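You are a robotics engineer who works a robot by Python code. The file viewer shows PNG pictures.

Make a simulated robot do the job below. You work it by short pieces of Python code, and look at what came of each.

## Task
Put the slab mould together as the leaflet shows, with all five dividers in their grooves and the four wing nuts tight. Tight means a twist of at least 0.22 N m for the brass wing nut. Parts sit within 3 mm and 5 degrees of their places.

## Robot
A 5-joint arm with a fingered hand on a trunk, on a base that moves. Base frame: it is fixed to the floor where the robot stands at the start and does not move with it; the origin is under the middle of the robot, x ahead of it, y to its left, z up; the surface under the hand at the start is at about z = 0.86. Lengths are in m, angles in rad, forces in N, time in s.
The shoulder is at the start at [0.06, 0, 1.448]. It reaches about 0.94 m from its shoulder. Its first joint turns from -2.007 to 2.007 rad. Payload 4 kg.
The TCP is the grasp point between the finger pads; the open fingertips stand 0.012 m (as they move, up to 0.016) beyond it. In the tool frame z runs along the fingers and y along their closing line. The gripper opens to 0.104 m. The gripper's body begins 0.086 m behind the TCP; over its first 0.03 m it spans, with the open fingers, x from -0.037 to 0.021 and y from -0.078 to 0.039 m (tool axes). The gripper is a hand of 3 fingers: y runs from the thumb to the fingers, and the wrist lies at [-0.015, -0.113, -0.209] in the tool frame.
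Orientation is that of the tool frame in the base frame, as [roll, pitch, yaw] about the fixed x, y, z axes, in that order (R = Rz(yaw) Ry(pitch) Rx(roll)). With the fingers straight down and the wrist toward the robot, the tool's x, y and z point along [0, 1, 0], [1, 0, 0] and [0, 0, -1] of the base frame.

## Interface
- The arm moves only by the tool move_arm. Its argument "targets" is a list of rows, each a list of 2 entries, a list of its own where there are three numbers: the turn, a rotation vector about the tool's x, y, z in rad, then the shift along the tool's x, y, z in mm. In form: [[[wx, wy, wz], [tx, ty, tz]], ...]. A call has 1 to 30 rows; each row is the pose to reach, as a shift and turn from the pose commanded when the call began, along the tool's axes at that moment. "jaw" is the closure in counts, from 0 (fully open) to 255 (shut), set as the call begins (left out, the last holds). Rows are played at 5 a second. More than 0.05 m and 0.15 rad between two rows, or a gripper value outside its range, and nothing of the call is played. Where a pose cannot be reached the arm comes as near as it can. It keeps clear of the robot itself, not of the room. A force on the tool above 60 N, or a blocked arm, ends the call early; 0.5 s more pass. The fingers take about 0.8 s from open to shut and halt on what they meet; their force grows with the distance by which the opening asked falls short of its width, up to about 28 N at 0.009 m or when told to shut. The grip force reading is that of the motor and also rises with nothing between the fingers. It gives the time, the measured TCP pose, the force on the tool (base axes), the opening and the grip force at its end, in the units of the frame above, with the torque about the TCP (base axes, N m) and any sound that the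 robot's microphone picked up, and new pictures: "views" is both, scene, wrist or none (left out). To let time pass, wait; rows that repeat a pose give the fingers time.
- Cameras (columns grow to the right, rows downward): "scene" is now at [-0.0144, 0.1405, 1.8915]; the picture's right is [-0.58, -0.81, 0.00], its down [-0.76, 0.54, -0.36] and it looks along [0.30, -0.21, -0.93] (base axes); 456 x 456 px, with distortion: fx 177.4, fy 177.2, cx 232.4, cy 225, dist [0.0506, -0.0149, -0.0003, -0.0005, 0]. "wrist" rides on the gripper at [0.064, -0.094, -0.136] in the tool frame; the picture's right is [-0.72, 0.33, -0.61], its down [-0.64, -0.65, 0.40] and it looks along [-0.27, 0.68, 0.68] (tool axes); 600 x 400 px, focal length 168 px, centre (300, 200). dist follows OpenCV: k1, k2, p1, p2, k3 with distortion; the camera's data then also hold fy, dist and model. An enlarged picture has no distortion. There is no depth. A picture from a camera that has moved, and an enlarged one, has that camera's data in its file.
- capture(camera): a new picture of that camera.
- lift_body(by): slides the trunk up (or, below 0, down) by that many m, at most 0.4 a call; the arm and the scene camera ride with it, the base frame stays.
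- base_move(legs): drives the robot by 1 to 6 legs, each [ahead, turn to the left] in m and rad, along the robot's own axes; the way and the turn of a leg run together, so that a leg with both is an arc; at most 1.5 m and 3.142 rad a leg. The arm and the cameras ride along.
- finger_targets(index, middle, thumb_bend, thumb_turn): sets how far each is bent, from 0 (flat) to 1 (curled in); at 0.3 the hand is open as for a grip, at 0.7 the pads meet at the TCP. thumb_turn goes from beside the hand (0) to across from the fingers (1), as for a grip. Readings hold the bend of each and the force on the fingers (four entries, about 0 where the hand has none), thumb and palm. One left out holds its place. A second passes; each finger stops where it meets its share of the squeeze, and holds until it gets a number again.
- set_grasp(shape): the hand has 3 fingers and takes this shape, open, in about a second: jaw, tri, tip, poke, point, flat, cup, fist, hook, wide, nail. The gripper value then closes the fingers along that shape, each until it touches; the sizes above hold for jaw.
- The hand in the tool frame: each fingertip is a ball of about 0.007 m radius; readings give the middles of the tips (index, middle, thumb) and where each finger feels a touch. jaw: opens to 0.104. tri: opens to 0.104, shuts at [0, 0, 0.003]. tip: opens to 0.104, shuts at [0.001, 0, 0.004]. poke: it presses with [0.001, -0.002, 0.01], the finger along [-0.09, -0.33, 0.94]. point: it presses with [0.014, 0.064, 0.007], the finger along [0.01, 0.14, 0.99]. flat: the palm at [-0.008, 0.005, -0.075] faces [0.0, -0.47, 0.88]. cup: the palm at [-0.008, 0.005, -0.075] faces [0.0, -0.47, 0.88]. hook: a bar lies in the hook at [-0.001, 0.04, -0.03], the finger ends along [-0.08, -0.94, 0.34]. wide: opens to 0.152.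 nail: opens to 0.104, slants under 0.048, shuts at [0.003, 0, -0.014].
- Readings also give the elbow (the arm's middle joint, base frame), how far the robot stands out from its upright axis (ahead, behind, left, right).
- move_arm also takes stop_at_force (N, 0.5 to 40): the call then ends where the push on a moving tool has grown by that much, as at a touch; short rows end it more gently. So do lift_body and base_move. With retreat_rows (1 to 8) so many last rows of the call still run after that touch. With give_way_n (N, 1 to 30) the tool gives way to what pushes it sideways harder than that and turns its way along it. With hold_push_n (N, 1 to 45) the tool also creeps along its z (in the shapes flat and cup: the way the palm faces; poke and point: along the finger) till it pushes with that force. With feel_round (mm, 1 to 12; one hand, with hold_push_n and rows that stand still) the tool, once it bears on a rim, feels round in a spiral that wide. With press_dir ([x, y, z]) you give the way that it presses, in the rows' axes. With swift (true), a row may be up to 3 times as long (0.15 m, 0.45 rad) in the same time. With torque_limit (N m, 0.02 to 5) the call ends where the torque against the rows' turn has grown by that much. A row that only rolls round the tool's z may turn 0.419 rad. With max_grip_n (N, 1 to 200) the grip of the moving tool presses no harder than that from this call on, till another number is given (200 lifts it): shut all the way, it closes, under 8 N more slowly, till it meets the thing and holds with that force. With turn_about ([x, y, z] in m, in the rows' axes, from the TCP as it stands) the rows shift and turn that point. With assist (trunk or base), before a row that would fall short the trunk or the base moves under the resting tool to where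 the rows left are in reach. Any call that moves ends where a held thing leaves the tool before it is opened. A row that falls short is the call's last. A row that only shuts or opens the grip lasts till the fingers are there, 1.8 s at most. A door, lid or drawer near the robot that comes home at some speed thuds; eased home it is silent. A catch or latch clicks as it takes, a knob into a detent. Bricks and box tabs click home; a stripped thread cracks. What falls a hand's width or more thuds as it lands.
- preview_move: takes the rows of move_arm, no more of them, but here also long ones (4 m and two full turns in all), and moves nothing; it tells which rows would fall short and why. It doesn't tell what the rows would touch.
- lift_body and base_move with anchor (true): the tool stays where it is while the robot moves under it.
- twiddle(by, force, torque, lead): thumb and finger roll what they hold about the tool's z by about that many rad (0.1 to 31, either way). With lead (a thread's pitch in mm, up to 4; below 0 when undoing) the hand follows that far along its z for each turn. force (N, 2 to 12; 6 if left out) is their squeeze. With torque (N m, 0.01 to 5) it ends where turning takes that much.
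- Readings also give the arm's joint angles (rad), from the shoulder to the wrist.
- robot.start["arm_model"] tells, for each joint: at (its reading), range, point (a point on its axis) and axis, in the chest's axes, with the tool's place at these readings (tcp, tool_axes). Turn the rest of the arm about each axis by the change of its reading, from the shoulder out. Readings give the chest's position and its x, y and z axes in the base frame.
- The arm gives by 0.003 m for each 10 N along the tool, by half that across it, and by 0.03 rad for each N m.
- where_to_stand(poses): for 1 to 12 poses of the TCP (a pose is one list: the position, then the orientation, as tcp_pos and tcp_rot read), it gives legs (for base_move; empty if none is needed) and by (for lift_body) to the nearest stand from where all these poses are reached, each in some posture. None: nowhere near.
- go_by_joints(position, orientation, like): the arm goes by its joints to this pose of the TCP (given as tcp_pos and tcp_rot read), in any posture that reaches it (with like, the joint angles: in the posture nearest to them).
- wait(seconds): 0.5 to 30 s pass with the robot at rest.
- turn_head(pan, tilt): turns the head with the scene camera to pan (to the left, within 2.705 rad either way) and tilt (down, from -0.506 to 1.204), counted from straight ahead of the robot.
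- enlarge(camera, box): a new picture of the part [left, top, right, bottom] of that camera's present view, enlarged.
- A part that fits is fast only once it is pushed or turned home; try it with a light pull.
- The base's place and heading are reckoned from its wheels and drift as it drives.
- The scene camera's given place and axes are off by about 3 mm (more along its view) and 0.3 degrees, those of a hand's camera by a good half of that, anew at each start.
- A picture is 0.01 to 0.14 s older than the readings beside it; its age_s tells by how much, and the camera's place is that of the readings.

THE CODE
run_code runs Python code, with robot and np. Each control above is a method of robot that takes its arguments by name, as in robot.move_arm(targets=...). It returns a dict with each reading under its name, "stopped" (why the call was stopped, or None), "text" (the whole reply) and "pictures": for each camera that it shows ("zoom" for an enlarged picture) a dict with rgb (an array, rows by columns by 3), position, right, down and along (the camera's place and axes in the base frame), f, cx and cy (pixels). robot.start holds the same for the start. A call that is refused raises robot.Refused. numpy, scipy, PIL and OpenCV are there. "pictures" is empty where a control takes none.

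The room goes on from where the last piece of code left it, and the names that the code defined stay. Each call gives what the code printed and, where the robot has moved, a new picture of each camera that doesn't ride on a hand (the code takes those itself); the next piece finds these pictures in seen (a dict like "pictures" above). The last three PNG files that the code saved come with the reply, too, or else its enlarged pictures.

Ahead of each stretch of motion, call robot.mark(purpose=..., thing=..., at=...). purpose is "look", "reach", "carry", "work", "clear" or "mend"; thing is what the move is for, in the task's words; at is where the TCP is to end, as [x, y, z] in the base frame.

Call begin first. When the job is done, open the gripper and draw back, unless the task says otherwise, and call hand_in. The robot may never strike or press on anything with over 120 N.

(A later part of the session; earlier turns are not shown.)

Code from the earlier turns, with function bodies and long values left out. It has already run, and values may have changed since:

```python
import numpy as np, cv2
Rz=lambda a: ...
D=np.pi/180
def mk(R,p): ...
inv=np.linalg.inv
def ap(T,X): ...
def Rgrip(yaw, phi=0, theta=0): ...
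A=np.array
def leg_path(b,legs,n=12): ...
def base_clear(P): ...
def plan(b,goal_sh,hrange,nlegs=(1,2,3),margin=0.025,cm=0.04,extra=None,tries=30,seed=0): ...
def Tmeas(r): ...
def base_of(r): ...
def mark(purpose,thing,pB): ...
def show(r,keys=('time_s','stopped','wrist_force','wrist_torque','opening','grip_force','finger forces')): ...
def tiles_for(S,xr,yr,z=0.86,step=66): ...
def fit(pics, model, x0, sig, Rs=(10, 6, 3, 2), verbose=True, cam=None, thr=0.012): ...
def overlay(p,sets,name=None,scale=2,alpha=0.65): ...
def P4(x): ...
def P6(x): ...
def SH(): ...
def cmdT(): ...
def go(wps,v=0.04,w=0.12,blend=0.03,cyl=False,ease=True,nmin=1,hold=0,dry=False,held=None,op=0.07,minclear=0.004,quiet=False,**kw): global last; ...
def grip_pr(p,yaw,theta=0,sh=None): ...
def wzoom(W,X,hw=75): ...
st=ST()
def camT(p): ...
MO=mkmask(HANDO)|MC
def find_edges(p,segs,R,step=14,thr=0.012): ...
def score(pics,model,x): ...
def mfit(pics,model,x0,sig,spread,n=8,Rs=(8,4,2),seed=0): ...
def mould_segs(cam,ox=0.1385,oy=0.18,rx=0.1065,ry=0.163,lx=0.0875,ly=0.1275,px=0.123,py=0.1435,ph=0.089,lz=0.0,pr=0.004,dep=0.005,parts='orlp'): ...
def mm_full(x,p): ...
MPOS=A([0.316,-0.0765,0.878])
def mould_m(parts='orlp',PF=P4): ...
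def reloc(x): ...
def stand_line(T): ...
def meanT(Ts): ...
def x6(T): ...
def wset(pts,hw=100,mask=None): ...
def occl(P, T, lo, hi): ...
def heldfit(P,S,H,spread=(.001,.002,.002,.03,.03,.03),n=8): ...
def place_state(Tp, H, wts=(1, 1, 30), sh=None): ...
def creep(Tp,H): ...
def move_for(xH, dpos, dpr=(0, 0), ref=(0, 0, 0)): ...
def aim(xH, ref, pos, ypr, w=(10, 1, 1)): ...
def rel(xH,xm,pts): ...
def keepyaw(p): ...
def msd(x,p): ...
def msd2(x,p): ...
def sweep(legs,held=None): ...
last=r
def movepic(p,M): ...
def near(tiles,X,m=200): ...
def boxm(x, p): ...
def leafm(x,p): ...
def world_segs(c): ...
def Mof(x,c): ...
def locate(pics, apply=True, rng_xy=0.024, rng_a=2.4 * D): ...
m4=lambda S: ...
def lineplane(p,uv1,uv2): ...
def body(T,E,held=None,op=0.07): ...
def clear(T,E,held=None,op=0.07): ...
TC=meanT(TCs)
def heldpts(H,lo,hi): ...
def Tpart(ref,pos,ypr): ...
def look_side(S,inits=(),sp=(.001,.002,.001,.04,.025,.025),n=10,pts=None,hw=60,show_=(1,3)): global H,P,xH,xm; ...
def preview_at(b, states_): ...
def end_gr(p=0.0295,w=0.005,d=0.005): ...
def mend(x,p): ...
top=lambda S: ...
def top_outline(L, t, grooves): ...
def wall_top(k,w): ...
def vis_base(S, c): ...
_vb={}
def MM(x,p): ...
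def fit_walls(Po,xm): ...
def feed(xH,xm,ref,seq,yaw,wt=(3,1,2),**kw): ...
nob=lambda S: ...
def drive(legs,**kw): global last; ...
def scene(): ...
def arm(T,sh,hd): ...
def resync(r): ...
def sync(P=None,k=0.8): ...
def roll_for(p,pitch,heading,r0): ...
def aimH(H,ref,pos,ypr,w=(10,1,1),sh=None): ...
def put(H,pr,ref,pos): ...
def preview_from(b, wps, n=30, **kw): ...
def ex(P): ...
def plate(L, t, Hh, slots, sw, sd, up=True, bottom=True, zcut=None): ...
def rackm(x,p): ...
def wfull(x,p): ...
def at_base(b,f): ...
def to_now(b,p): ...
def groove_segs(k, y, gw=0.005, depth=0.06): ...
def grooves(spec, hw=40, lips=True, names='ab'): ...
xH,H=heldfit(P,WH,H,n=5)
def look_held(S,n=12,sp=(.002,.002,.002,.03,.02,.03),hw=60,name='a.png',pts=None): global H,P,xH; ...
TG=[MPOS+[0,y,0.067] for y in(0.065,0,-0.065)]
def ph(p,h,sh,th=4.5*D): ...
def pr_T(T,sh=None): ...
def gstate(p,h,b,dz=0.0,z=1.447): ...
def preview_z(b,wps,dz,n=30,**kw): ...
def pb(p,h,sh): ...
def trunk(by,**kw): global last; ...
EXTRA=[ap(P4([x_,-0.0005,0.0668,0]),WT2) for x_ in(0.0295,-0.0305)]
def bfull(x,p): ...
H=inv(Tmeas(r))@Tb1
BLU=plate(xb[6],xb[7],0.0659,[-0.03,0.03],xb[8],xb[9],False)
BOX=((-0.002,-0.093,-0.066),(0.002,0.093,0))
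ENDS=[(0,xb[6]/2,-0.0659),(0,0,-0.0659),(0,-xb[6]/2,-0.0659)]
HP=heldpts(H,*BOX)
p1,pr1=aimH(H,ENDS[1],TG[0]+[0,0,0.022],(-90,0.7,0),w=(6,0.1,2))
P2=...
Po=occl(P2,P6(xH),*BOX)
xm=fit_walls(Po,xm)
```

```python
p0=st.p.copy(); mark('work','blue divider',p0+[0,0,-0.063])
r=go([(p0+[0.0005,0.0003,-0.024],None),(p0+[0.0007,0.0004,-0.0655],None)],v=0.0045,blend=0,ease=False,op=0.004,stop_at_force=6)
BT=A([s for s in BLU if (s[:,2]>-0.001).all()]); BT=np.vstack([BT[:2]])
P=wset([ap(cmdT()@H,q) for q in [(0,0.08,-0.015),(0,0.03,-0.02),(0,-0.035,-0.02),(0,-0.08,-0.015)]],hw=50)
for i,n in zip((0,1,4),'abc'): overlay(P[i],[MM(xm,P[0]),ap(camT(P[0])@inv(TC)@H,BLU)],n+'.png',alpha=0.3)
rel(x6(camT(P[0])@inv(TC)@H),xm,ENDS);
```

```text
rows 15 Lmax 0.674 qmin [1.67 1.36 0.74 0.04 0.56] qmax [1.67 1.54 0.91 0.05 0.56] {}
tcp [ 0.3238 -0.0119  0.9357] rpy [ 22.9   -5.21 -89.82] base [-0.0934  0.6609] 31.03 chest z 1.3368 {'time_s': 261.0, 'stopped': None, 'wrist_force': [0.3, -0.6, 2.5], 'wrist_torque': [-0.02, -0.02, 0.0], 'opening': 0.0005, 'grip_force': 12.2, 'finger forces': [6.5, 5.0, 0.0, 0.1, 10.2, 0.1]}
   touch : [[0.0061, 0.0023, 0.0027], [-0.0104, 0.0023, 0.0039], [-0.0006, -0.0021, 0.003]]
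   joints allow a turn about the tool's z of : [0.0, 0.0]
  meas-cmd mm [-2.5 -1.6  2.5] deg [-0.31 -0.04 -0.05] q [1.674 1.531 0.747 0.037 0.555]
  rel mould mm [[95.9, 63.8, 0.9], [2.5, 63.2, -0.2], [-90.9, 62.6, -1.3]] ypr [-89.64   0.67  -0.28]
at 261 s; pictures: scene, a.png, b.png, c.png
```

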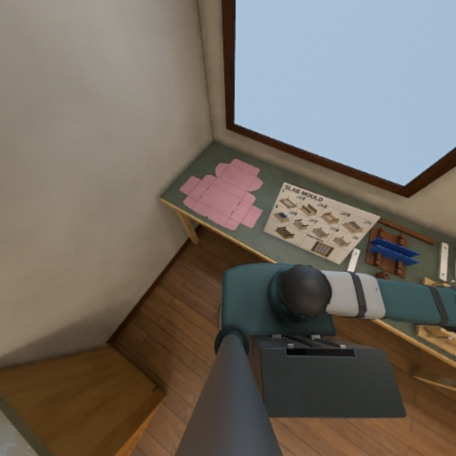

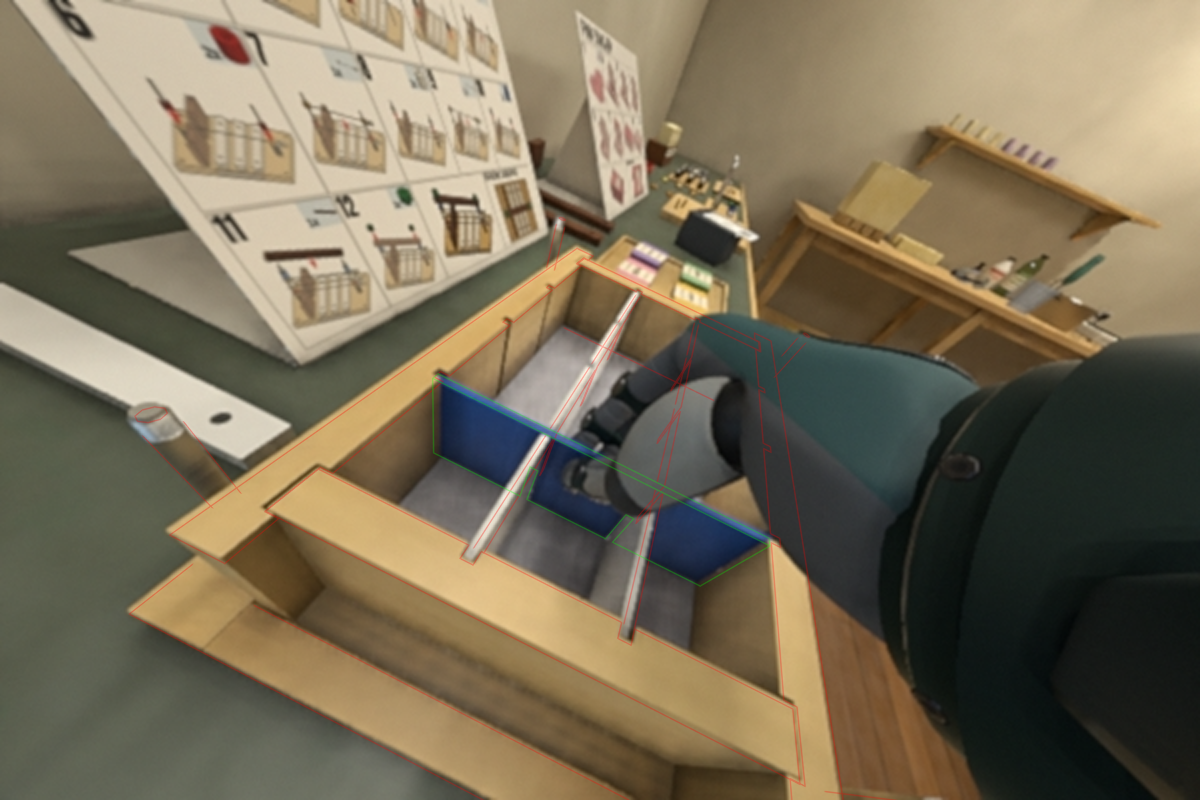

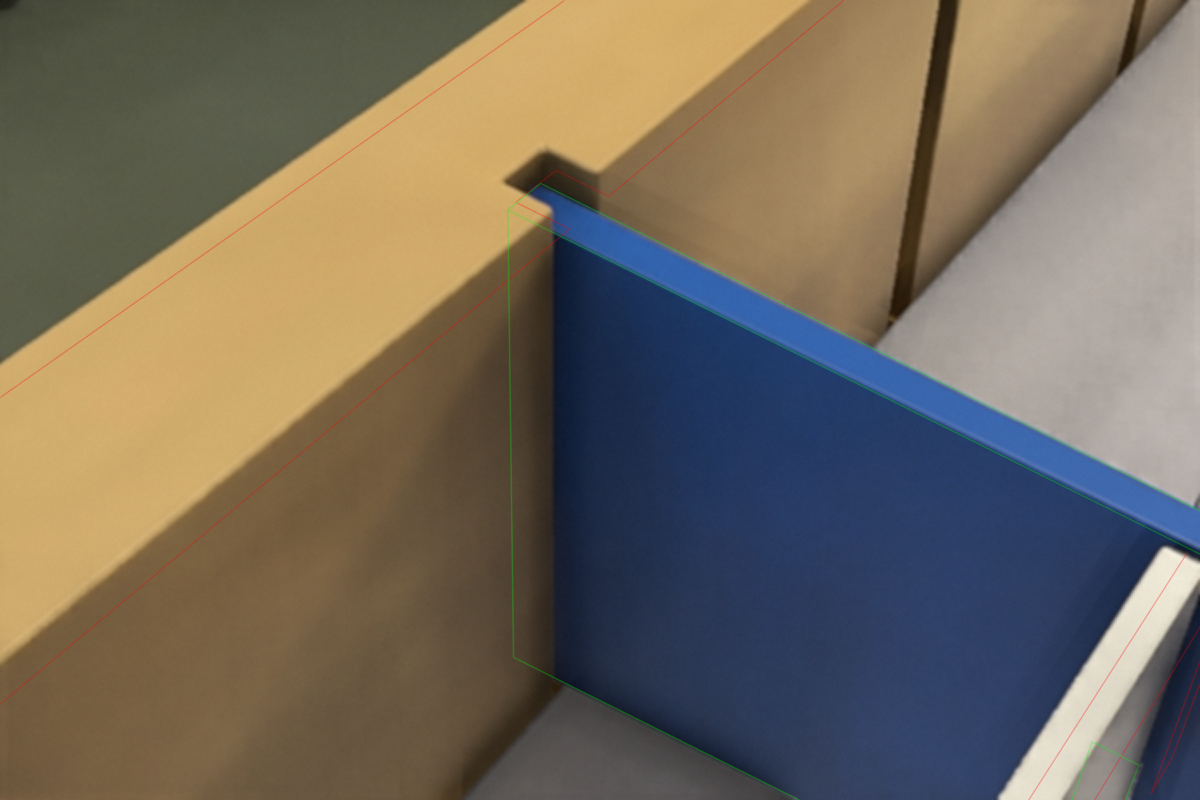

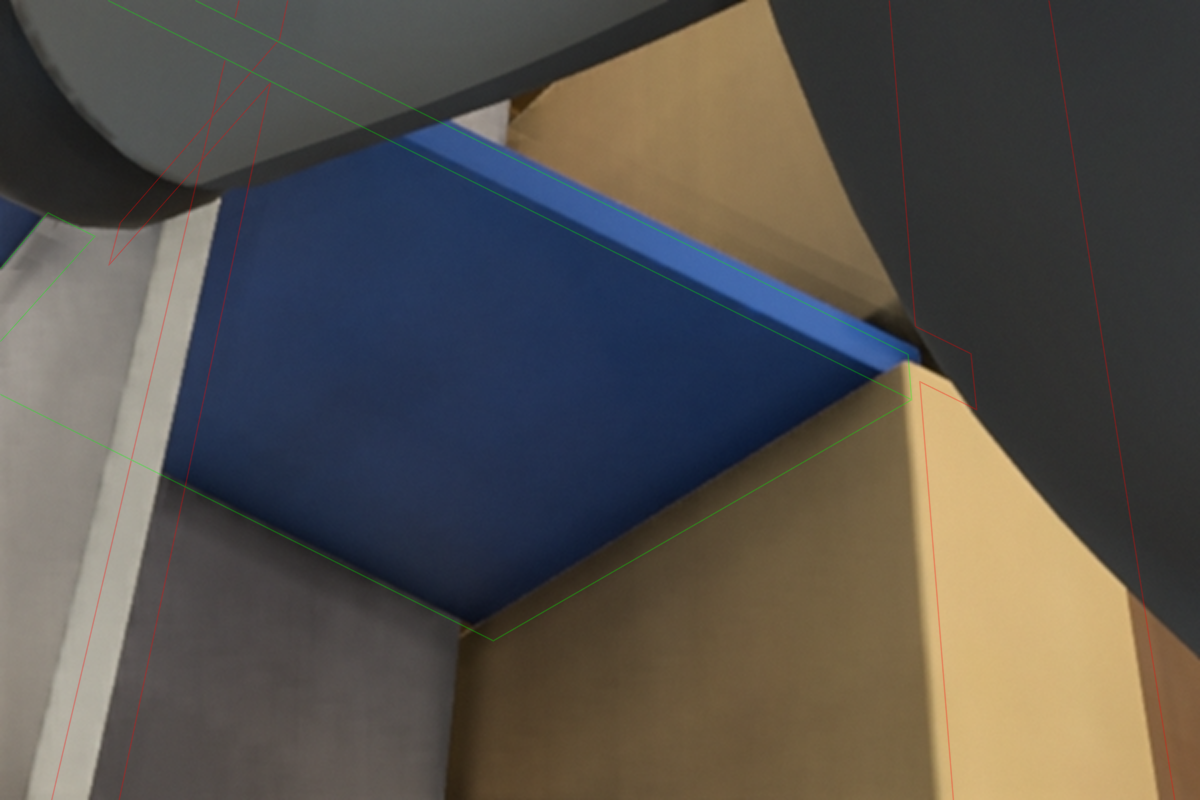

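```python
xm=fit(occl(P[:1],camT(P[0])@inv(TC)@H,*BOX),MM,xm,[.01,.01,.003,.02],(5,3,2)); sync(P,0.5); M=reloc(xm); xm=A([*MPOS,0.0])
BLT=A([[[x_,-0.087,0],[x_,0.087,0]] for x_ in(-0.00205,0.00205)])
EXTRA.append(ap(P4([-0.0003,0.0641,0.0668,np.pi/2]),BLT))
BL=[A([0.4254,0.2690,0.9396])+i*0.045*A([np.cos(0.073),np.sin(0.073),0]) for i in range(3)]
T=mk(Rgrip(0.073-1.5*D,27.5*D,4.5*D),BL[1]+[0,0.0025,-0.007]); o,e=stand_line(T); goal=(o-e*0.745)[:2]; print(goal)
LG=plan(st.base,goal,(60*D,100*D),nlegs=(2,),margin=0.03,tries=25); print(leg_path(st.base,LG,4).round(3))
b1=leg_path(st.base,LG,1)[-1]; g=BL[1]+[0,0.0025,0.034]; prn,phi=at_base(b1,lambda:grip_pr(g,0.073-1.5*D,4.5*D)); print(prn,phi/D)
sh=SH(); an=st.base[2]-1.58; carry=A([sh[0]+0.43*np.cos(an),sh[1]+0.43*np.sin(an),1.03])
p_=st.p.copy(); pr_=st.pr.copy(); st.p=carry; st.pr=prn; c=sweep(LG); st.p=p_; st.pr=pr_
assert c>0.03
mark('clear','blue divider',st.p+[0,0,0.07])
r=go([(st.p,None)],nmin=2,jaw=206,quiet=True)
mark('reach','blue divider',g-[0,0,0.04])
r=go([(st.p+[0,0,0.075],None),(carry,prn)],v=0.042,blend=0.025,op=0.02)
r=drive(LG)
S=scene(); tiles=tiles_for(S,(0.2,0.7),(-0.5,0.5)); print(len(tiles)); M=locate(tiles); print(st.base)
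```

```text
fit [ 0.3191 -0.0783  0.8787 -0.0012] sd [0.0002 0.0001 0.0002 0.0009] n 159 inl 149 med 0.19
  sync mm [-2.9 -2.6  2.5]
[-0.1434 -0.1489]
legs [[-0.222, 1.047], [-0.689, 0.156]] end [-0.133 -0.208] hd 100.0 clear 0.036 col 0.123 cost 6.5
[[-0.097  0.663  0.543]
 [-0.14   0.628  0.804]
 [-0.173  0.584  1.066]
 [-0.193  0.532  1.328]
 [-0.199  0.477  1.589]
 [-0.193  0.305  1.628]
 [-0.18   0.133  1.667]
 [-0.16  -0.038  1.706]
 [-0.133 -0.208  1.745]]
[2.2903 0.6586] 27.500000004572478
sweep {'mould leaflet': 0.111, 'splitter leaflet': 0.267, 'mailer leaflet': 0.571, 'wall': 0.438, 'frame': 0.481} hand ends [ 0.281 -0.078  1.03 ]
rows 13 Lmax 0.669 qmin [ 1.66  0.76  0.79 -0.95  0.56] qmax [1.67 1.49 2.48 0.04 0.66] {}
tcp [0.1721 0.3222 1.0296] rpy [ 27.09  -4.73 -93.01] base [-0.0972  0.6624] 31.10 chest z 1.3367 {'time_s': 265.3, 'stopped': None, 'wrist_force': [0.3, 0.3, -0.4], 'wrist_torque': [-0.04, -0.04, -0.03], 'opening': 0.021, 'grip_force': 0.2, 'finger forces': [0.1, 0.1, 0.0, 0.1, 0.1, 0.1]}
   joints allow a turn about the tool's z of : [0.0, 0.0]
  meas-cmd mm [-1.3 -1.4 -0.4] deg [-0.2   0.42  0.23] q [ 1.66   0.766  2.477 -0.953  0.649]
  odometry minus plan mm [9.9 9.2] deg 0.92
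tcp [ 0.281  -0.0765  1.0295] rpy [ 27.19  -4.47 -23.97] base [-0.133 -0.208] 100.00 chest z 1.3373 {'time_s': 271.5, 'stopped': None, 'wrist_force': [-0.4, -1.1, -0.8], 'opening': 0.021, 'grip_force': 0.0}
8
fit [0.0008 0.0011 0.0047] sd [0.0001 0.0001 0.0002] n 396 inl 236 med 0.81
  seen offset mm [0.8 1.1] deg 0.27
[-0.1338 -0.2091  1.7406]
at 272 s; pictures: scene, 801_zoom.png, 802_zoom.png, 803_zoom.png
```

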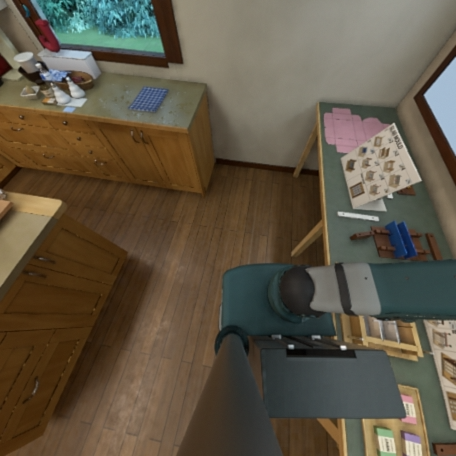

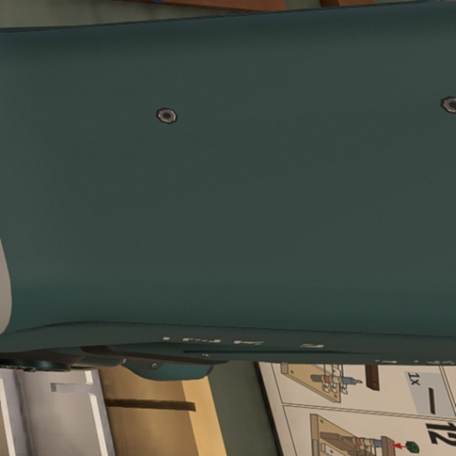

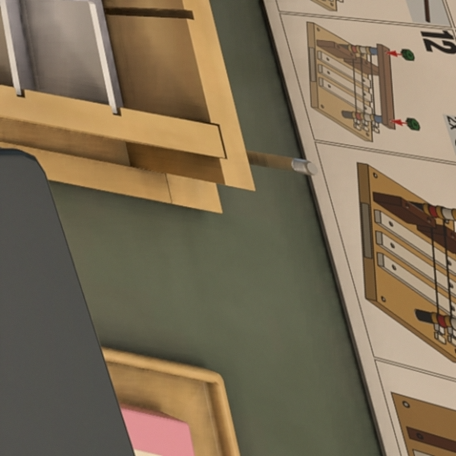

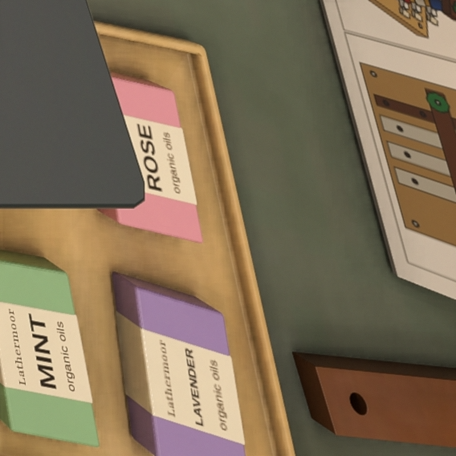

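```python
Tb1=mk(Rz(0.073),BL[1]); g=ap(Tb1,[0,0.0025,0.032]); pr,phi=grip_pr(g,0.073-1.5*D,4.5*D); print(g,pr,phi/D)
r=go([(g+[-0.025,-0.04,0.045],pr),(g,pr)],v=0.045,blend=0.03,op=0.02)
def look_rack(Tb1,S):
    global P
    P=wset([ap(Tb1,q) for q in[(0,0.08,-0.03),(0,0.025,-0.04),(0,-0.03,-0.04),(0,-0.08,-0.03)]],hw=60,mask=MO)
    x=mfit(P[:1],m4(S),x6(Tb1)[:4],[.01,.01,.002,.02],[.003,.003,.001,.005],n=8); x=fit(P,m4(S),x,[.01,.01,.005,.02],(8,4,2))
    overlay(P[0],[ap(P4(x),S)],'a.png',alpha=0.4); return x
xb=look_rack(Tb1,BLU)
```

```text
[0.4701 0.2748 0.9716] [2.2898 0.6598] 27.55978907788247
rows 11 Lmax 0.613 qmin [ 1.18  0.77  1.21 -0.92  0.66] qmax [ 1.62  1.28  2.44 -0.2   0.66] {}
tcp [0.4666 0.2786 0.9696] rpy [27.48 -4.45  2.78] base [-0.1332 -0.2062] 99.79 chest z 1.3371 {'time_s': 274.7, 'stopped': None, 'wrist_force': [0.3, 0.0, 0.1], 'wrist_torque': [0.03, 0.03, -0.04], 'opening': 0.021, 'grip_force': 0.0, 'finger forces': [0.0, 0.0, 0.0, 0.0, 0.0, 0.0]}
   joints allow a turn about the tool's z of : [0.0, 0.0]
  meas-cmd mm [-3.5  3.8 -2. ] deg [-0.08  0.04  0.09] q [ 1.18   1.278  1.218 -0.202  0.658]
scores [19, 19, 19, 19, 19, 19, 19, 19]
fit [0.4713 0.2757 0.94   0.0715] sd [0.0007 0.0007 0.0012 0.0055] n 25 inl 25 med 0.31
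fit [0.4708 0.2756 0.9403 0.0711] sd [0.0001 0.     0.0001 0.0003] n 307 inl 293 med 0.15
at 275 s; pictures: scene, a.png
```

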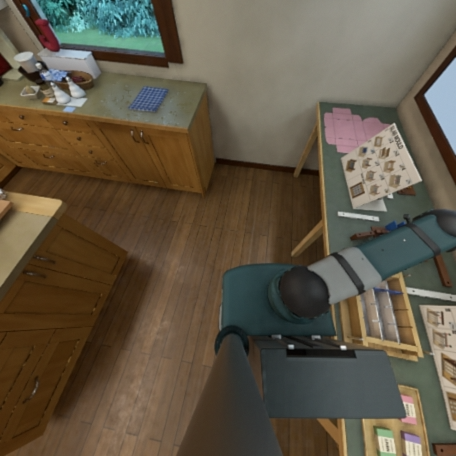

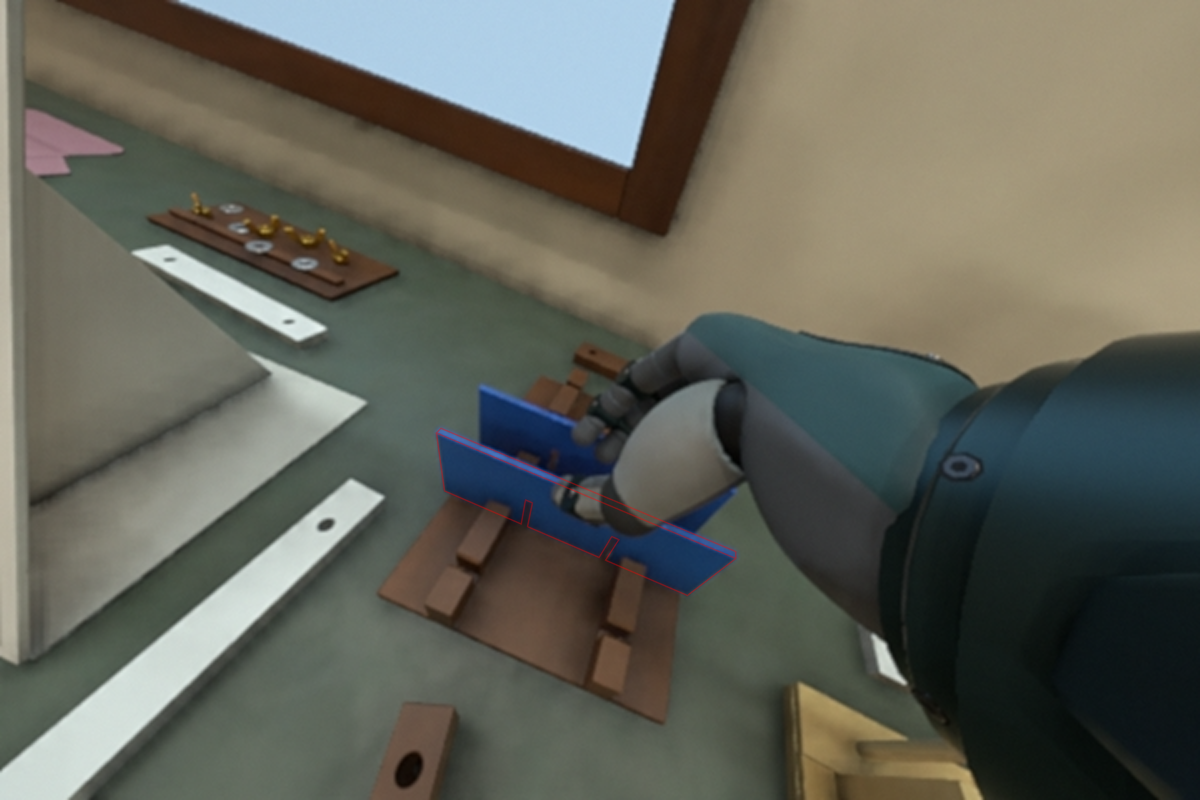

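```python
TRAYV2=[wzoom(P[0],A([0.64,y_,0.87]),25) for y_ in(0.68,0.74,0.81)]
Tb1=P4(xb); sync(P,0.8); st.base=base_of(last)
g=ap(Tb1,[0.0003,0.0025,-0.0066]); pr,phi=grip_pr(g,xb[3]-0.2*D,5.2*D); print(g,phi/D)
r=go([(g+[0,0,0.018],pr),(g,pr)],v=0.016,blend=0.006,op=0.02)
r=go([(st.p,None)],jaw=255,max_grip_n=12,quiet=True); show(r); print(r['fingertips'])
H=inv(Tmeas(r))@Tb1; HP=heldpts(H,*BOX)
mark('carry','blue divider',TG[1])
sh=SH(); an=st.base[2]-1.58; carry=A([sh[0]+0.43*np.cos(an),sh[1]+0.43*np.sin(an),1.055])
r=go([(st.p+[0,0,0.045],None),(st.p+[-0.005,-0.005,0.122],None),(carry,None)],v=0.036,w=0.1,blend=0.015,held=HP,op=0.004)
look_held(BLU)
Tp=Tpart((0,0,0),TG[1],(-90,0.8,0)); o,e=stand_line(Tp@inv(H)); goal=(o-e*0.795)[:2]; print(goal,np.arctan2(e[1],e[0])/D)
LG=plan(st.base,goal,(-10*D,42*D),nlegs=(2,),margin=0.028,tries=25); print(leg_path(st.base,LG,4).round(3)); sweep(LG,HP)
b1=leg_path(st.base,LG,1)[-1]
p1,pr1=at_base(b1,lambda:aimH(H,ENDS[1],TG[1]+[0,0,0.03],(-90,0.7,0)))
p2,pr2=at_base(b1,lambda:aimH(H,ENDS[1],TG[1]+[0,0,-0.069],(-90,0,0)))
preview_from(b1,[(p1,pr1),(p2,pr2)])
```

```text
sync mm [-2.8  3.2 -1.8]
[0.4709 0.2781 0.9337] 26.568729205344987
rows 4 Lmax 0.627 qmin [ 1.18  1.29  1.12 -0.22  0.63] qmax [ 1.18  1.38  1.2  -0.21  0.65] {}
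tcp [0.4732 0.2781 0.9316] rpy [26.34 -4.86  4.01] base [-0.1331 -0.2061] 99.79 chest z 1.3371 {'time_s': 275.9, 'stopped': None, 'wrist_force': [0.0, 0.0, 0.0], 'wrist_torque': [-0.01, 0.02, -0.01], 'opening': 0.021, 'grip_force': 0.0, 'finger forces': [0.0, 0.0, 0.0, 0.0, 0.0, 0.0]}
   joints allow a turn about the tool's z of : [0.0, 0.0]
  meas-cmd mm [ 2.3  0.  -2.1] deg [-0.25  0.32  0.12] q [ 1.182  1.382  1.119 -0.208  0.63 ]
tcp [0.4734 0.2781 0.9317] rpy [26.34 -4.86  4.01] base [-0.1331 -0.2061] 99.79 chest z 1.3371 {'time_s': 277.6, 'stopped': None, 'wrist_force': [-0.3, -0.2, -0.1], 'wrist_torque': [0.0, -0.02, 0.0], 'opening': 0.0023, 'grip_force': 11.6, 'finger forces': [6.2, 4.3, 0.1, 0.0, 10.3, 0.0]}
   mean force : [0.13, 0.05, -0.1]
   touch : [[0.0059, 0.0009, 0.003], [-0.011, 0.0002, 0.0029], [0.0003, -0.0033, 0.0027]]
   joints allow a turn about the tool's z of : [0.0, 0.0]
[[0.0052, 0.0059, 0.0025], [-0.0108, 0.0054, 0.0039], [0.0, -0.0088, 0.0017]]
rows 17 Lmax 0.622 qmin [ 1.18  0.67  1.16 -0.89  0.63] qmax [ 1.66  1.34  2.51 -0.16  0.63] {}
tcp [ 0.283  -0.0778  1.0554] rpy [ 26.13  -5.18 -23.17] base [-0.1334 -0.2063] 99.79 chest z 1.3371 {'time_s': 281.4, 'stopped': None, 'wrist_force': [-0.6, 0.5, -0.7], 'wrist_torque': [0.0, -0.01, 0.01], 'opening': 0.0007, 'grip_force': 11.8, 'finger forces': [6.4, 4.2, 0.1, 0.0, 10.4, 0.0]}
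   touch : [[0.0064, 0.0006, 0.0027], [-0.0108, -0.0004, 0.0034], [-0.0002, -0.0027, 0.0032]]
   joints allow a turn about the tool's z of : [0.0, 0.0]
  meas-cmd mm [2.  0.  0.4] deg [-0.4   0.19  0.21] q [ 1.658  0.663  2.503 -0.873  0.625]
fit [ 0.2809 -0.0805  1.0644 -0.4046 -0.0063  0.0085] sd [0.0001 0.0001 0.0001 0.0009 0.0014 0.0006] n 375 inl 324 med 0.15
  scores [286, 286, 286] in-hand change mm [ 1.8  0.1 -0.7] deg [-0.12  0.78 -0.11] ypr [-23.18  -0.36   0.49]
[-0.0919  0.6042] -61.358796072219214
legs [[0.578, -0.062], [0.221, -0.958]] end [-0.137  0.565] hd 41.4 clear 0.028 col 0.123 cost 5.9
[[-0.133 -0.206  1.742]
 [-0.157 -0.064  1.726]
 [-0.178  0.079  1.711]
 [-0.197  0.223  1.695]
 [-0.214  0.366  1.68 ]
 [-0.213  0.421  1.44 ]
 [-0.2    0.475  1.201]
 [-0.174  0.523  0.962]
 [-0.137  0.565  0.722]]
sweep {'mould leaflet': 0.085, 'splitter leaflet': 0.263, 'mailer leaflet': 0.558, 'wall': 0.438, 'frame': 0.469} hand ends [0.189 0.279 1.055]
aim [ 0.3174 -0.0776  1.0331] [2.276 0.64 ] part ypr [-90.     0.72   0.01]
aim [ 0.3176 -0.0779  0.9341] [2.282 0.64 ] part ypr [-89.99   0.56   0.3 ]
rows 13 Lmax 0.671 qmin [ 1.67  0.69  0.77 -0.81  0.63] qmax [ 1.79  1.54  2.4  -0.02  0.64] {}
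   every row is in reach
at 281 s; pictures: scene, a.png
```

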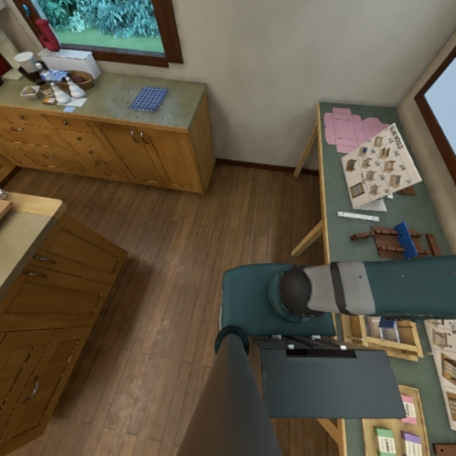

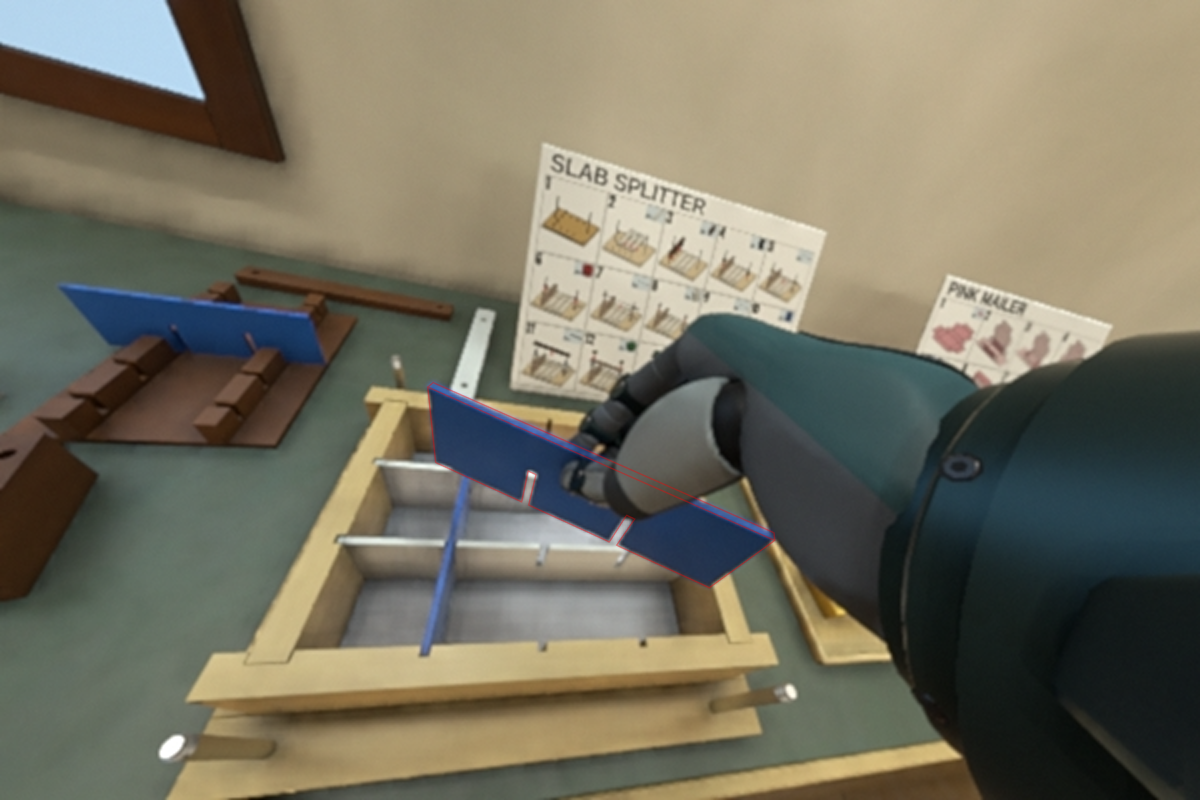

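```python
r=drive(LG)
S=scene(); tiles=tiles_for(S,(0.2,0.7),(-0.3,0.5)); print(len(tiles)); M=locate(tiles); print(st.base,base_clear(A([st.base])))
look_held(BLU,name=None); print(creep(Tp,H))
p1,pr1=aimH(H,ENDS[1],TG[1]+[0,0,0.019],(-90,0.7,0),w=(6,0.1,2))
r=go([(p1+[-0.035,0.085,0.028],pr1),(p1,pr1)],v=0.04,blend=0.015,held=HP,op=0.004)
look_side(BLU,show_=(0,),n=5)
G=grooves([('A',0.0),('B',0.0)],names='bc')
```

```text
odometry minus plan mm [ 8.3 -1.4] deg -1.94
tcp [0.1899 0.276  1.055 ] rpy [ 26.37  -5.42 -81.71] base [-0.137   0.5645] 41.38 chest z 1.3374 {'time_s': 287.0, 'stopped': None, 'wrist_force': [1.1, -0.8, -0.1], 'opening': 0.0006, 'grip_force': 11.7}
   touch : [[0.0059, 0.0005, 0.0039], [-0.0108, -0.0008, 0.0026], [-0.0002, -0.0033, 0.0028]]
8
fit [-0.0054  0.0019  0.008 ] sd [0.0002 0.0002 0.0004] n 410 inl 338 med 0.29
  seen offset mm [-5.4  1.9] deg 0.46
[-0.1316  0.5626  0.7143] (array([0.0223]), array([0.2217]))
fit [ 0.1894  0.2705  1.0628 -1.432  -0.0043  0.0054] sd [0.0001 0.0001 0.0001 0.0009 0.0013 0.0006] n 373 inl 335 med 0.12
  scores [303, 303, 303] in-hand change mm [0.1 0.2 0. ] deg [-0.06  0.03  0.14] ypr [-82.05  -0.25   0.31]
(np.float64(-0.0025879889669429934), np.float64(-0.0025277419637432727))
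aim [ 0.3175 -0.0775  1.0221] [2.276 0.636] part ypr [-90.     0.51  -0.  ]
rows 12 Lmax 0.640 qmin [ 1.67  0.68  1.03 -0.86  0.63] qmax [ 1.79  1.28  2.47 -0.03  0.64] {}
tcp [ 0.3177 -0.0806  1.023 ] rpy [ 26.9   -5.71 -90.  ] base [-0.1324  0.5613] 40.94 chest z 1.3367 {'time_s': 289.9, 'stopped': None, 'wrist_force': [0.4, -0.3, -1.0], 'wrist_torque': [-0.02, 0.01, 0.01], 'opening': 0.0006, 'grip_force': 12.4, 'finger forces': [6.1, 4.2, 0.0, 0.0, 10.3, 0.0]}
   touch : [[0.0059, 0.0009, 0.0034], [-0.0111, -0.0003, 0.0032], [-0.0016, -0.0029, 0.0031]]
   joints allow a turn about the tool's z of : [0.0, 0.0]
  meas-cmd mm [ 0.3 -3.2  0.9] deg [-0.04  0.13  0.15] q [ 1.791  1.281  1.018 -0.021  0.632]
fit [ 0.3149 -0.081   1.0323 -1.5635  0.0066 -0.0011] sd [0.0001 0.0001 0.0001 0.0009 0.0014 0.0007] n 368 inl 325 med 0.15
  in-hand change mm [ 0.1  0.  -0.1] deg [0.08 0.05 0.32]
fit [ 0.3192 -0.0757  0.8798 -0.0035] sd [0.     0.0001 0.0001 0.0006] n 402 inl 325 med 0.37
  rel mould mm [[89.6, -4.4, 87.2], [-3.8, -5.4, 86.6], [-97.3, -6.4, 86.0]] ypr [-89.38   0.38  -0.06]
  grooves [[93.7, -1.1, 69.2], [-94.4, -1.4, 69.2]]
at 290 s; pictures: scene, a.png, b.png, c.png
```

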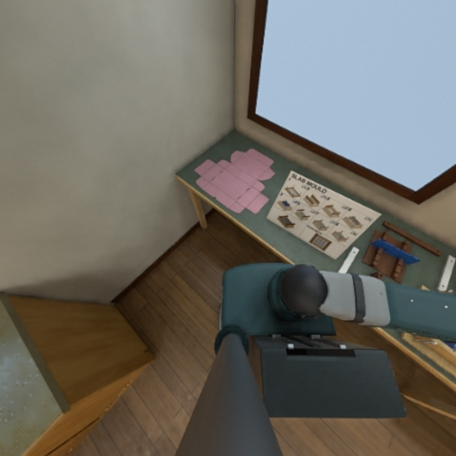

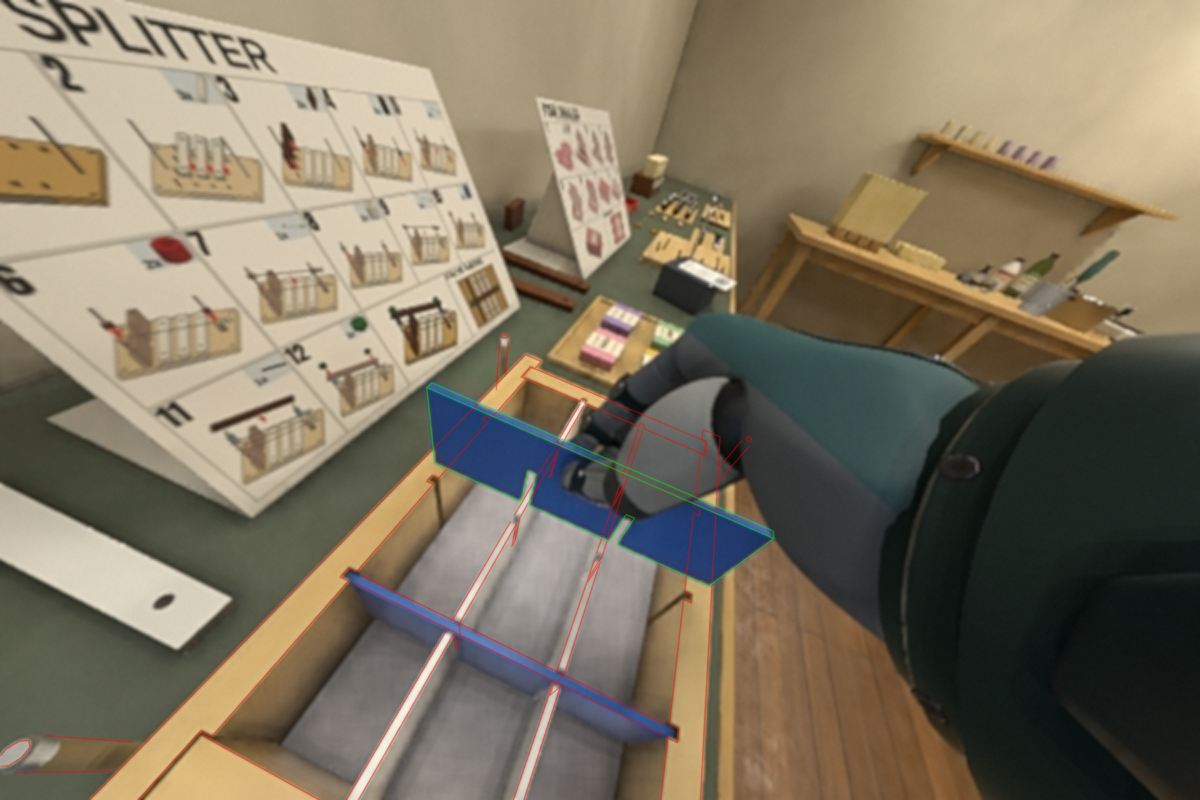

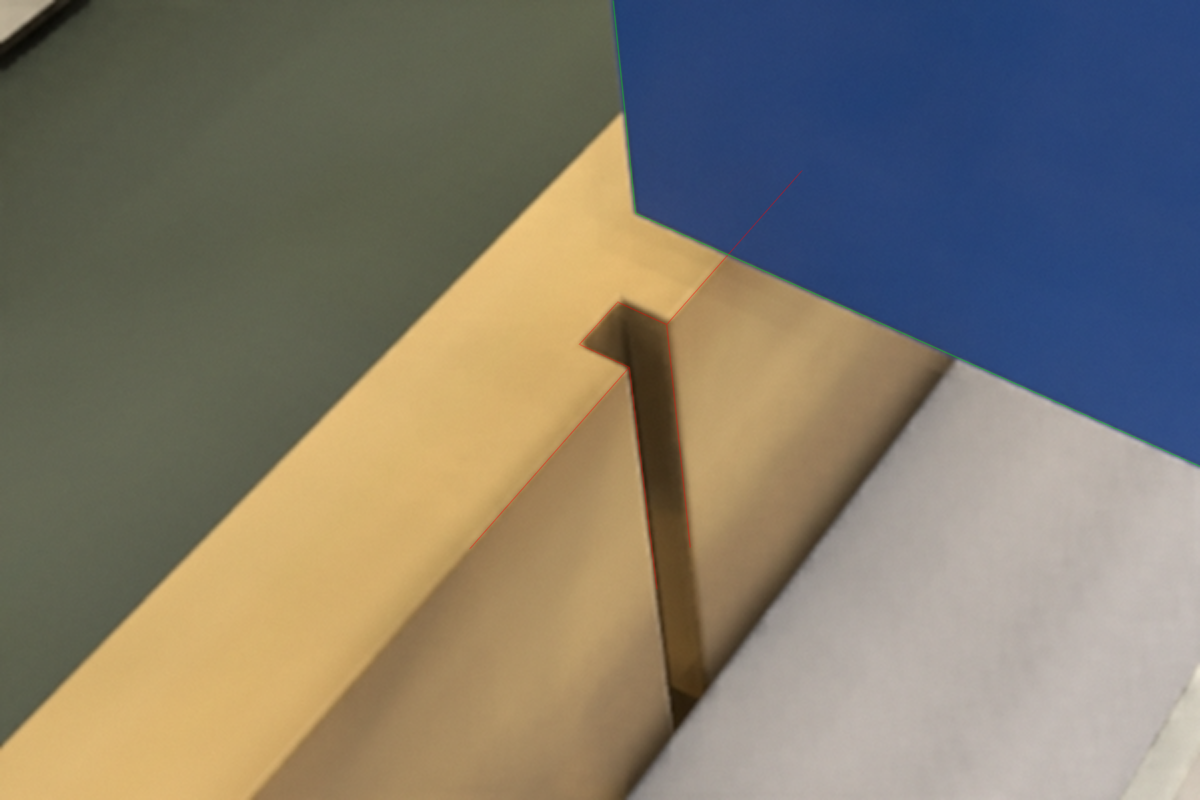

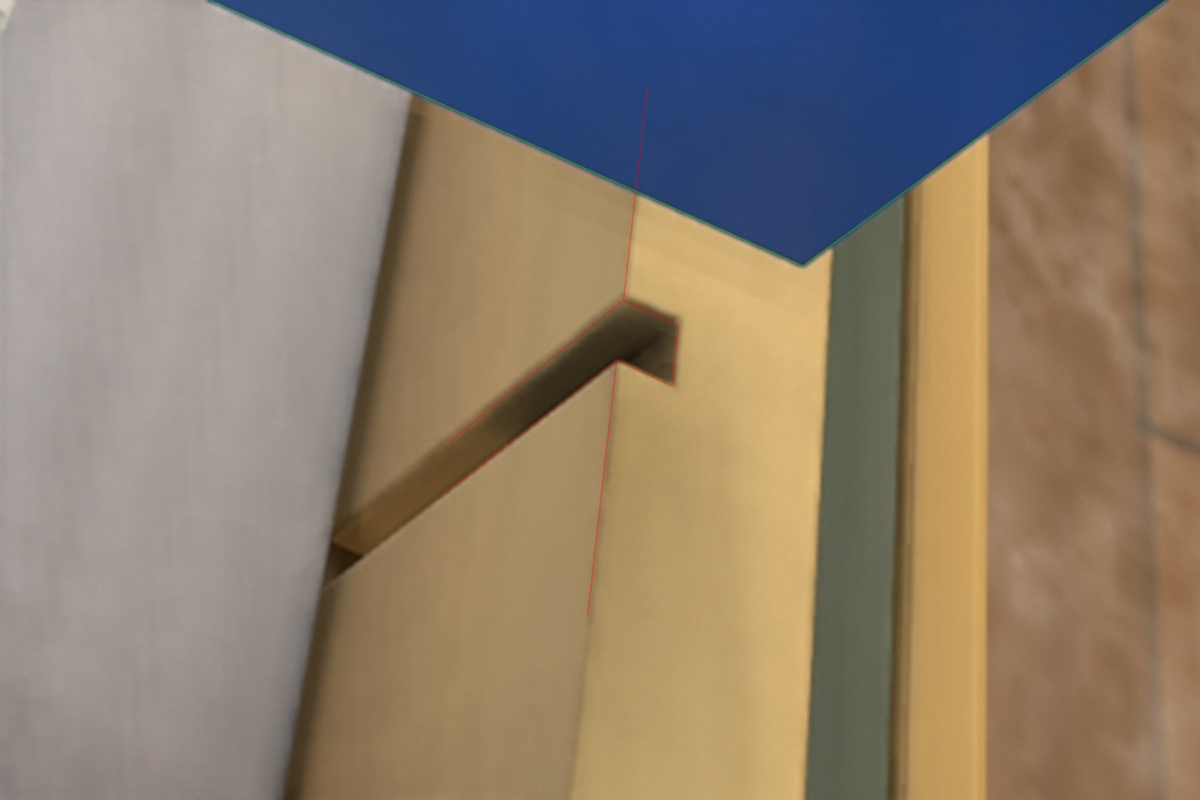

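```python
r=feed(xH,xm,ENDS[1],[(-0.3,-1.25,73.0,0,0)],-89.9,wt=(6,0.1,2),v=0.007,w=0.025,op=0.004)
look_side(BLU,show_=(),n=4); G=grooves([('A',0.0),('B',0.0)])
```

```text
ypr [-90.1   1.4   0. ]
rows 3 Lmax 0.640 qmin [ 1.79  1.28  1.04 -0.06  0.64] qmax [ 1.79  1.3   1.04 -0.04  0.66] {}
tcp [ 0.3209 -0.0765  1.0093] rpy [ 27.83  -5.76 -90.48] base [-0.1324  0.5614] 40.94 chest z 1.3367 {'time_s': 291.2, 'stopped': None, 'wrist_force': [-0.3, 0.2, -0.3], 'wrist_torque': [0.01, -0.02, 0.0], 'opening': 0.0008, 'grip_force': 12.3, 'finger forces': [6.8, 3.5, 0.0, 0.0, 10.5, 0.0]}
   touch : [[0.0058, 0.0004, 0.0024], [-0.0115, 0.0003, 0.0043], [-0.0006, -0.003, 0.002]]
   joints allow a turn about the tool's z of : [0.0, 0.0]
  meas-cmd mm [ 0.8 -3.1  0.8] deg [-0.17  0.24  0.27] q [ 1.785  1.302  1.021 -0.056  0.649]
fit [ 0.3172 -0.0754  1.016  -1.5711  0.0422  0.0031] sd [0.0001 0.0001 0.0001 0.0009 0.0014 0.0007] n 379 inl 329 med 0.18
  in-hand change mm [-0.1 -0.3 -0.1] deg [ 1.09  0.19 -0.22]
fit [ 0.3194 -0.0746  0.8769 -0.0028] sd [0.     0.0001 0.0001 0.0007] n 426 inl 362 med 0.42
  rel mould mm [[94.0, -0.4, 77.2], [0.6, -0.7, 73.3], [-92.7, -0.9, 69.3]] ypr [-89.86   2.42   0.18]
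  grooves [[93.8, -0.9, 69.2], [-94.1, -1.2, 69.2]]
at 291 s; pictures: scene, a.png, b.png
```

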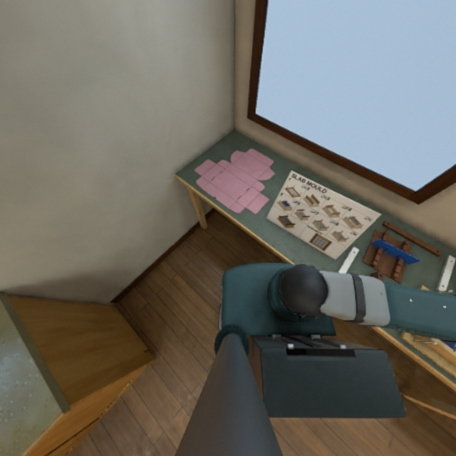

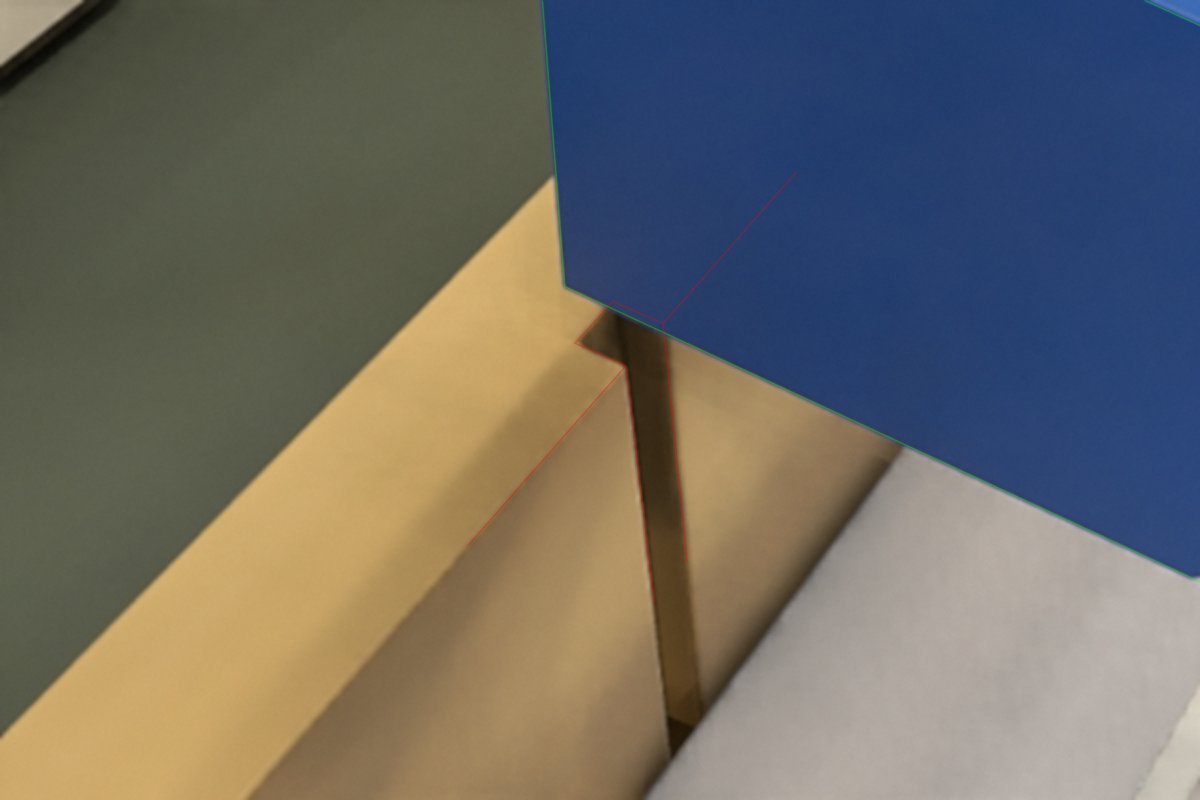

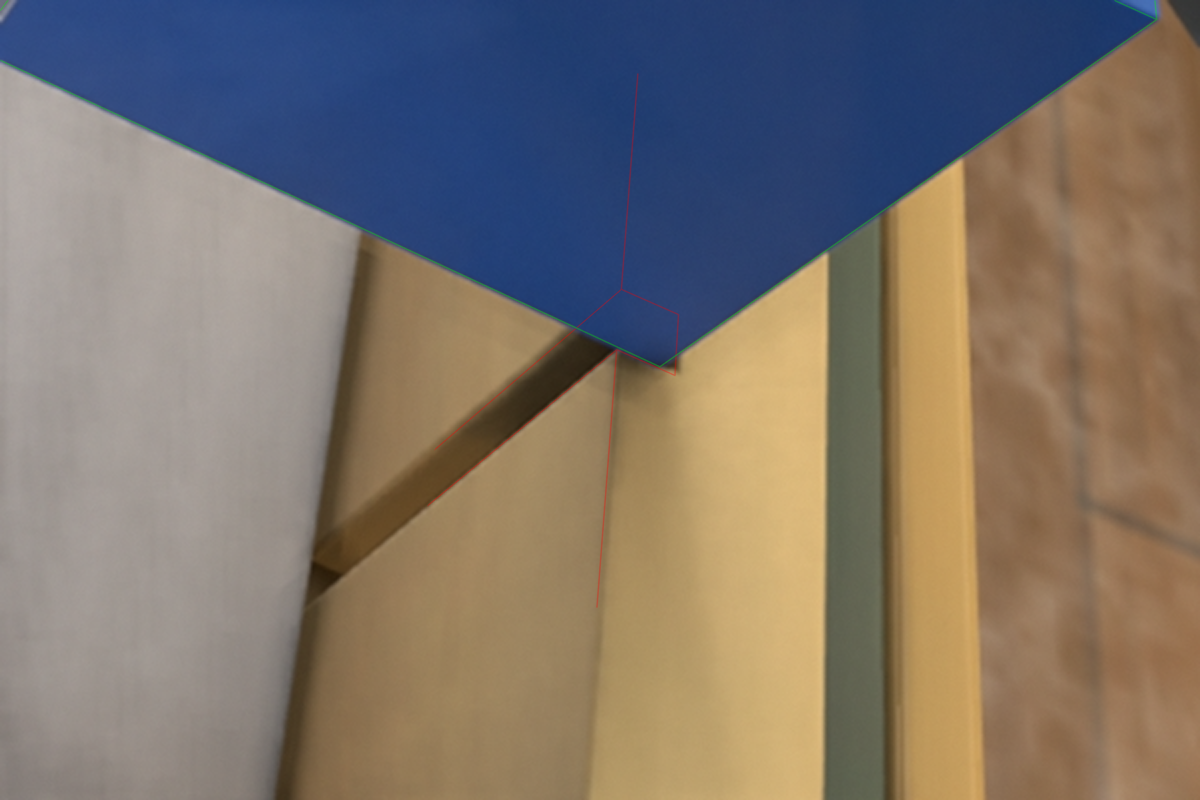

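```python
p0=st.p.copy()
r=go([(p0+[-0.0007,-0.0004,0.0],None),(p0+[-0.0011,-0.0004,-0.005],None),(p0+[-0.0011,-0.0004,-0.013],None)],v=0.003,blend=0,ease=False,op=0.004,stop_at_force=4)
look_side(BLU,show_=(),n=4); G=grooves([('A',0.0),('B',0.0)])
```

```text
rows 5 Lmax 0.643 qmin [ 1.79  1.3   1.01 -0.07  0.66] qmax [ 1.79  1.33  1.03 -0.07  0.66] {}
tcp [ 0.3202 -0.0758  0.9969] rpy [ 27.78  -5.92 -90.39] base [-0.1326  0.5615] 40.93 chest z 1.3367 {'time_s': 292.7, 'stopped': None, 'wrist_force': [-1.1, -0.1, 0.4], 'wrist_torque': [0.02, 0.01, -0.02], 'opening': 0.0008, 'grip_force': 11.8, 'finger forces': [6.8, 3.8, 0.0, 0.1, 10.6, 0.0]}
   touch : [[0.0063, 0.0006, 0.0031], [-0.0112, 0.0, 0.0036], [0.0003, -0.0025, 0.0028]]
   joints allow a turn about the tool's z of : [0.0, 0.0]
  meas-cmd mm [ 1.2 -1.9  1.4] deg [-0.33  0.29  0.44] q [ 1.785  1.333  1.    -0.066  0.649]
fit [ 0.3169 -0.0754  1.0043 -1.5694  0.0651 -0.022 ] sd [0.0001 0.0001 0.0001 0.001  0.0015 0.0007] n 382 inl 317 med 0.22
  in-hand change mm [-0.2 -0.3 -0.1] deg [ 1.36 -1.22  0.25]
fit [ 0.3201 -0.0752  0.8783 -0.0027] sd [0.     0.0001 0.0001 0.0006] n 439 inl 385 med 0.34
  rel mould mm [[94.3, -1.1, 66.4], [1.1, -1.6, 60.3], [-92.2, -2.1, 54.2]] ypr [-89.77   3.73  -1.26]
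  grooves [[93.9, -0.9, 69.2], [-94.6, -1.5, 69.2]]
at 293 s; pictures: scene, a.png, b.png
```

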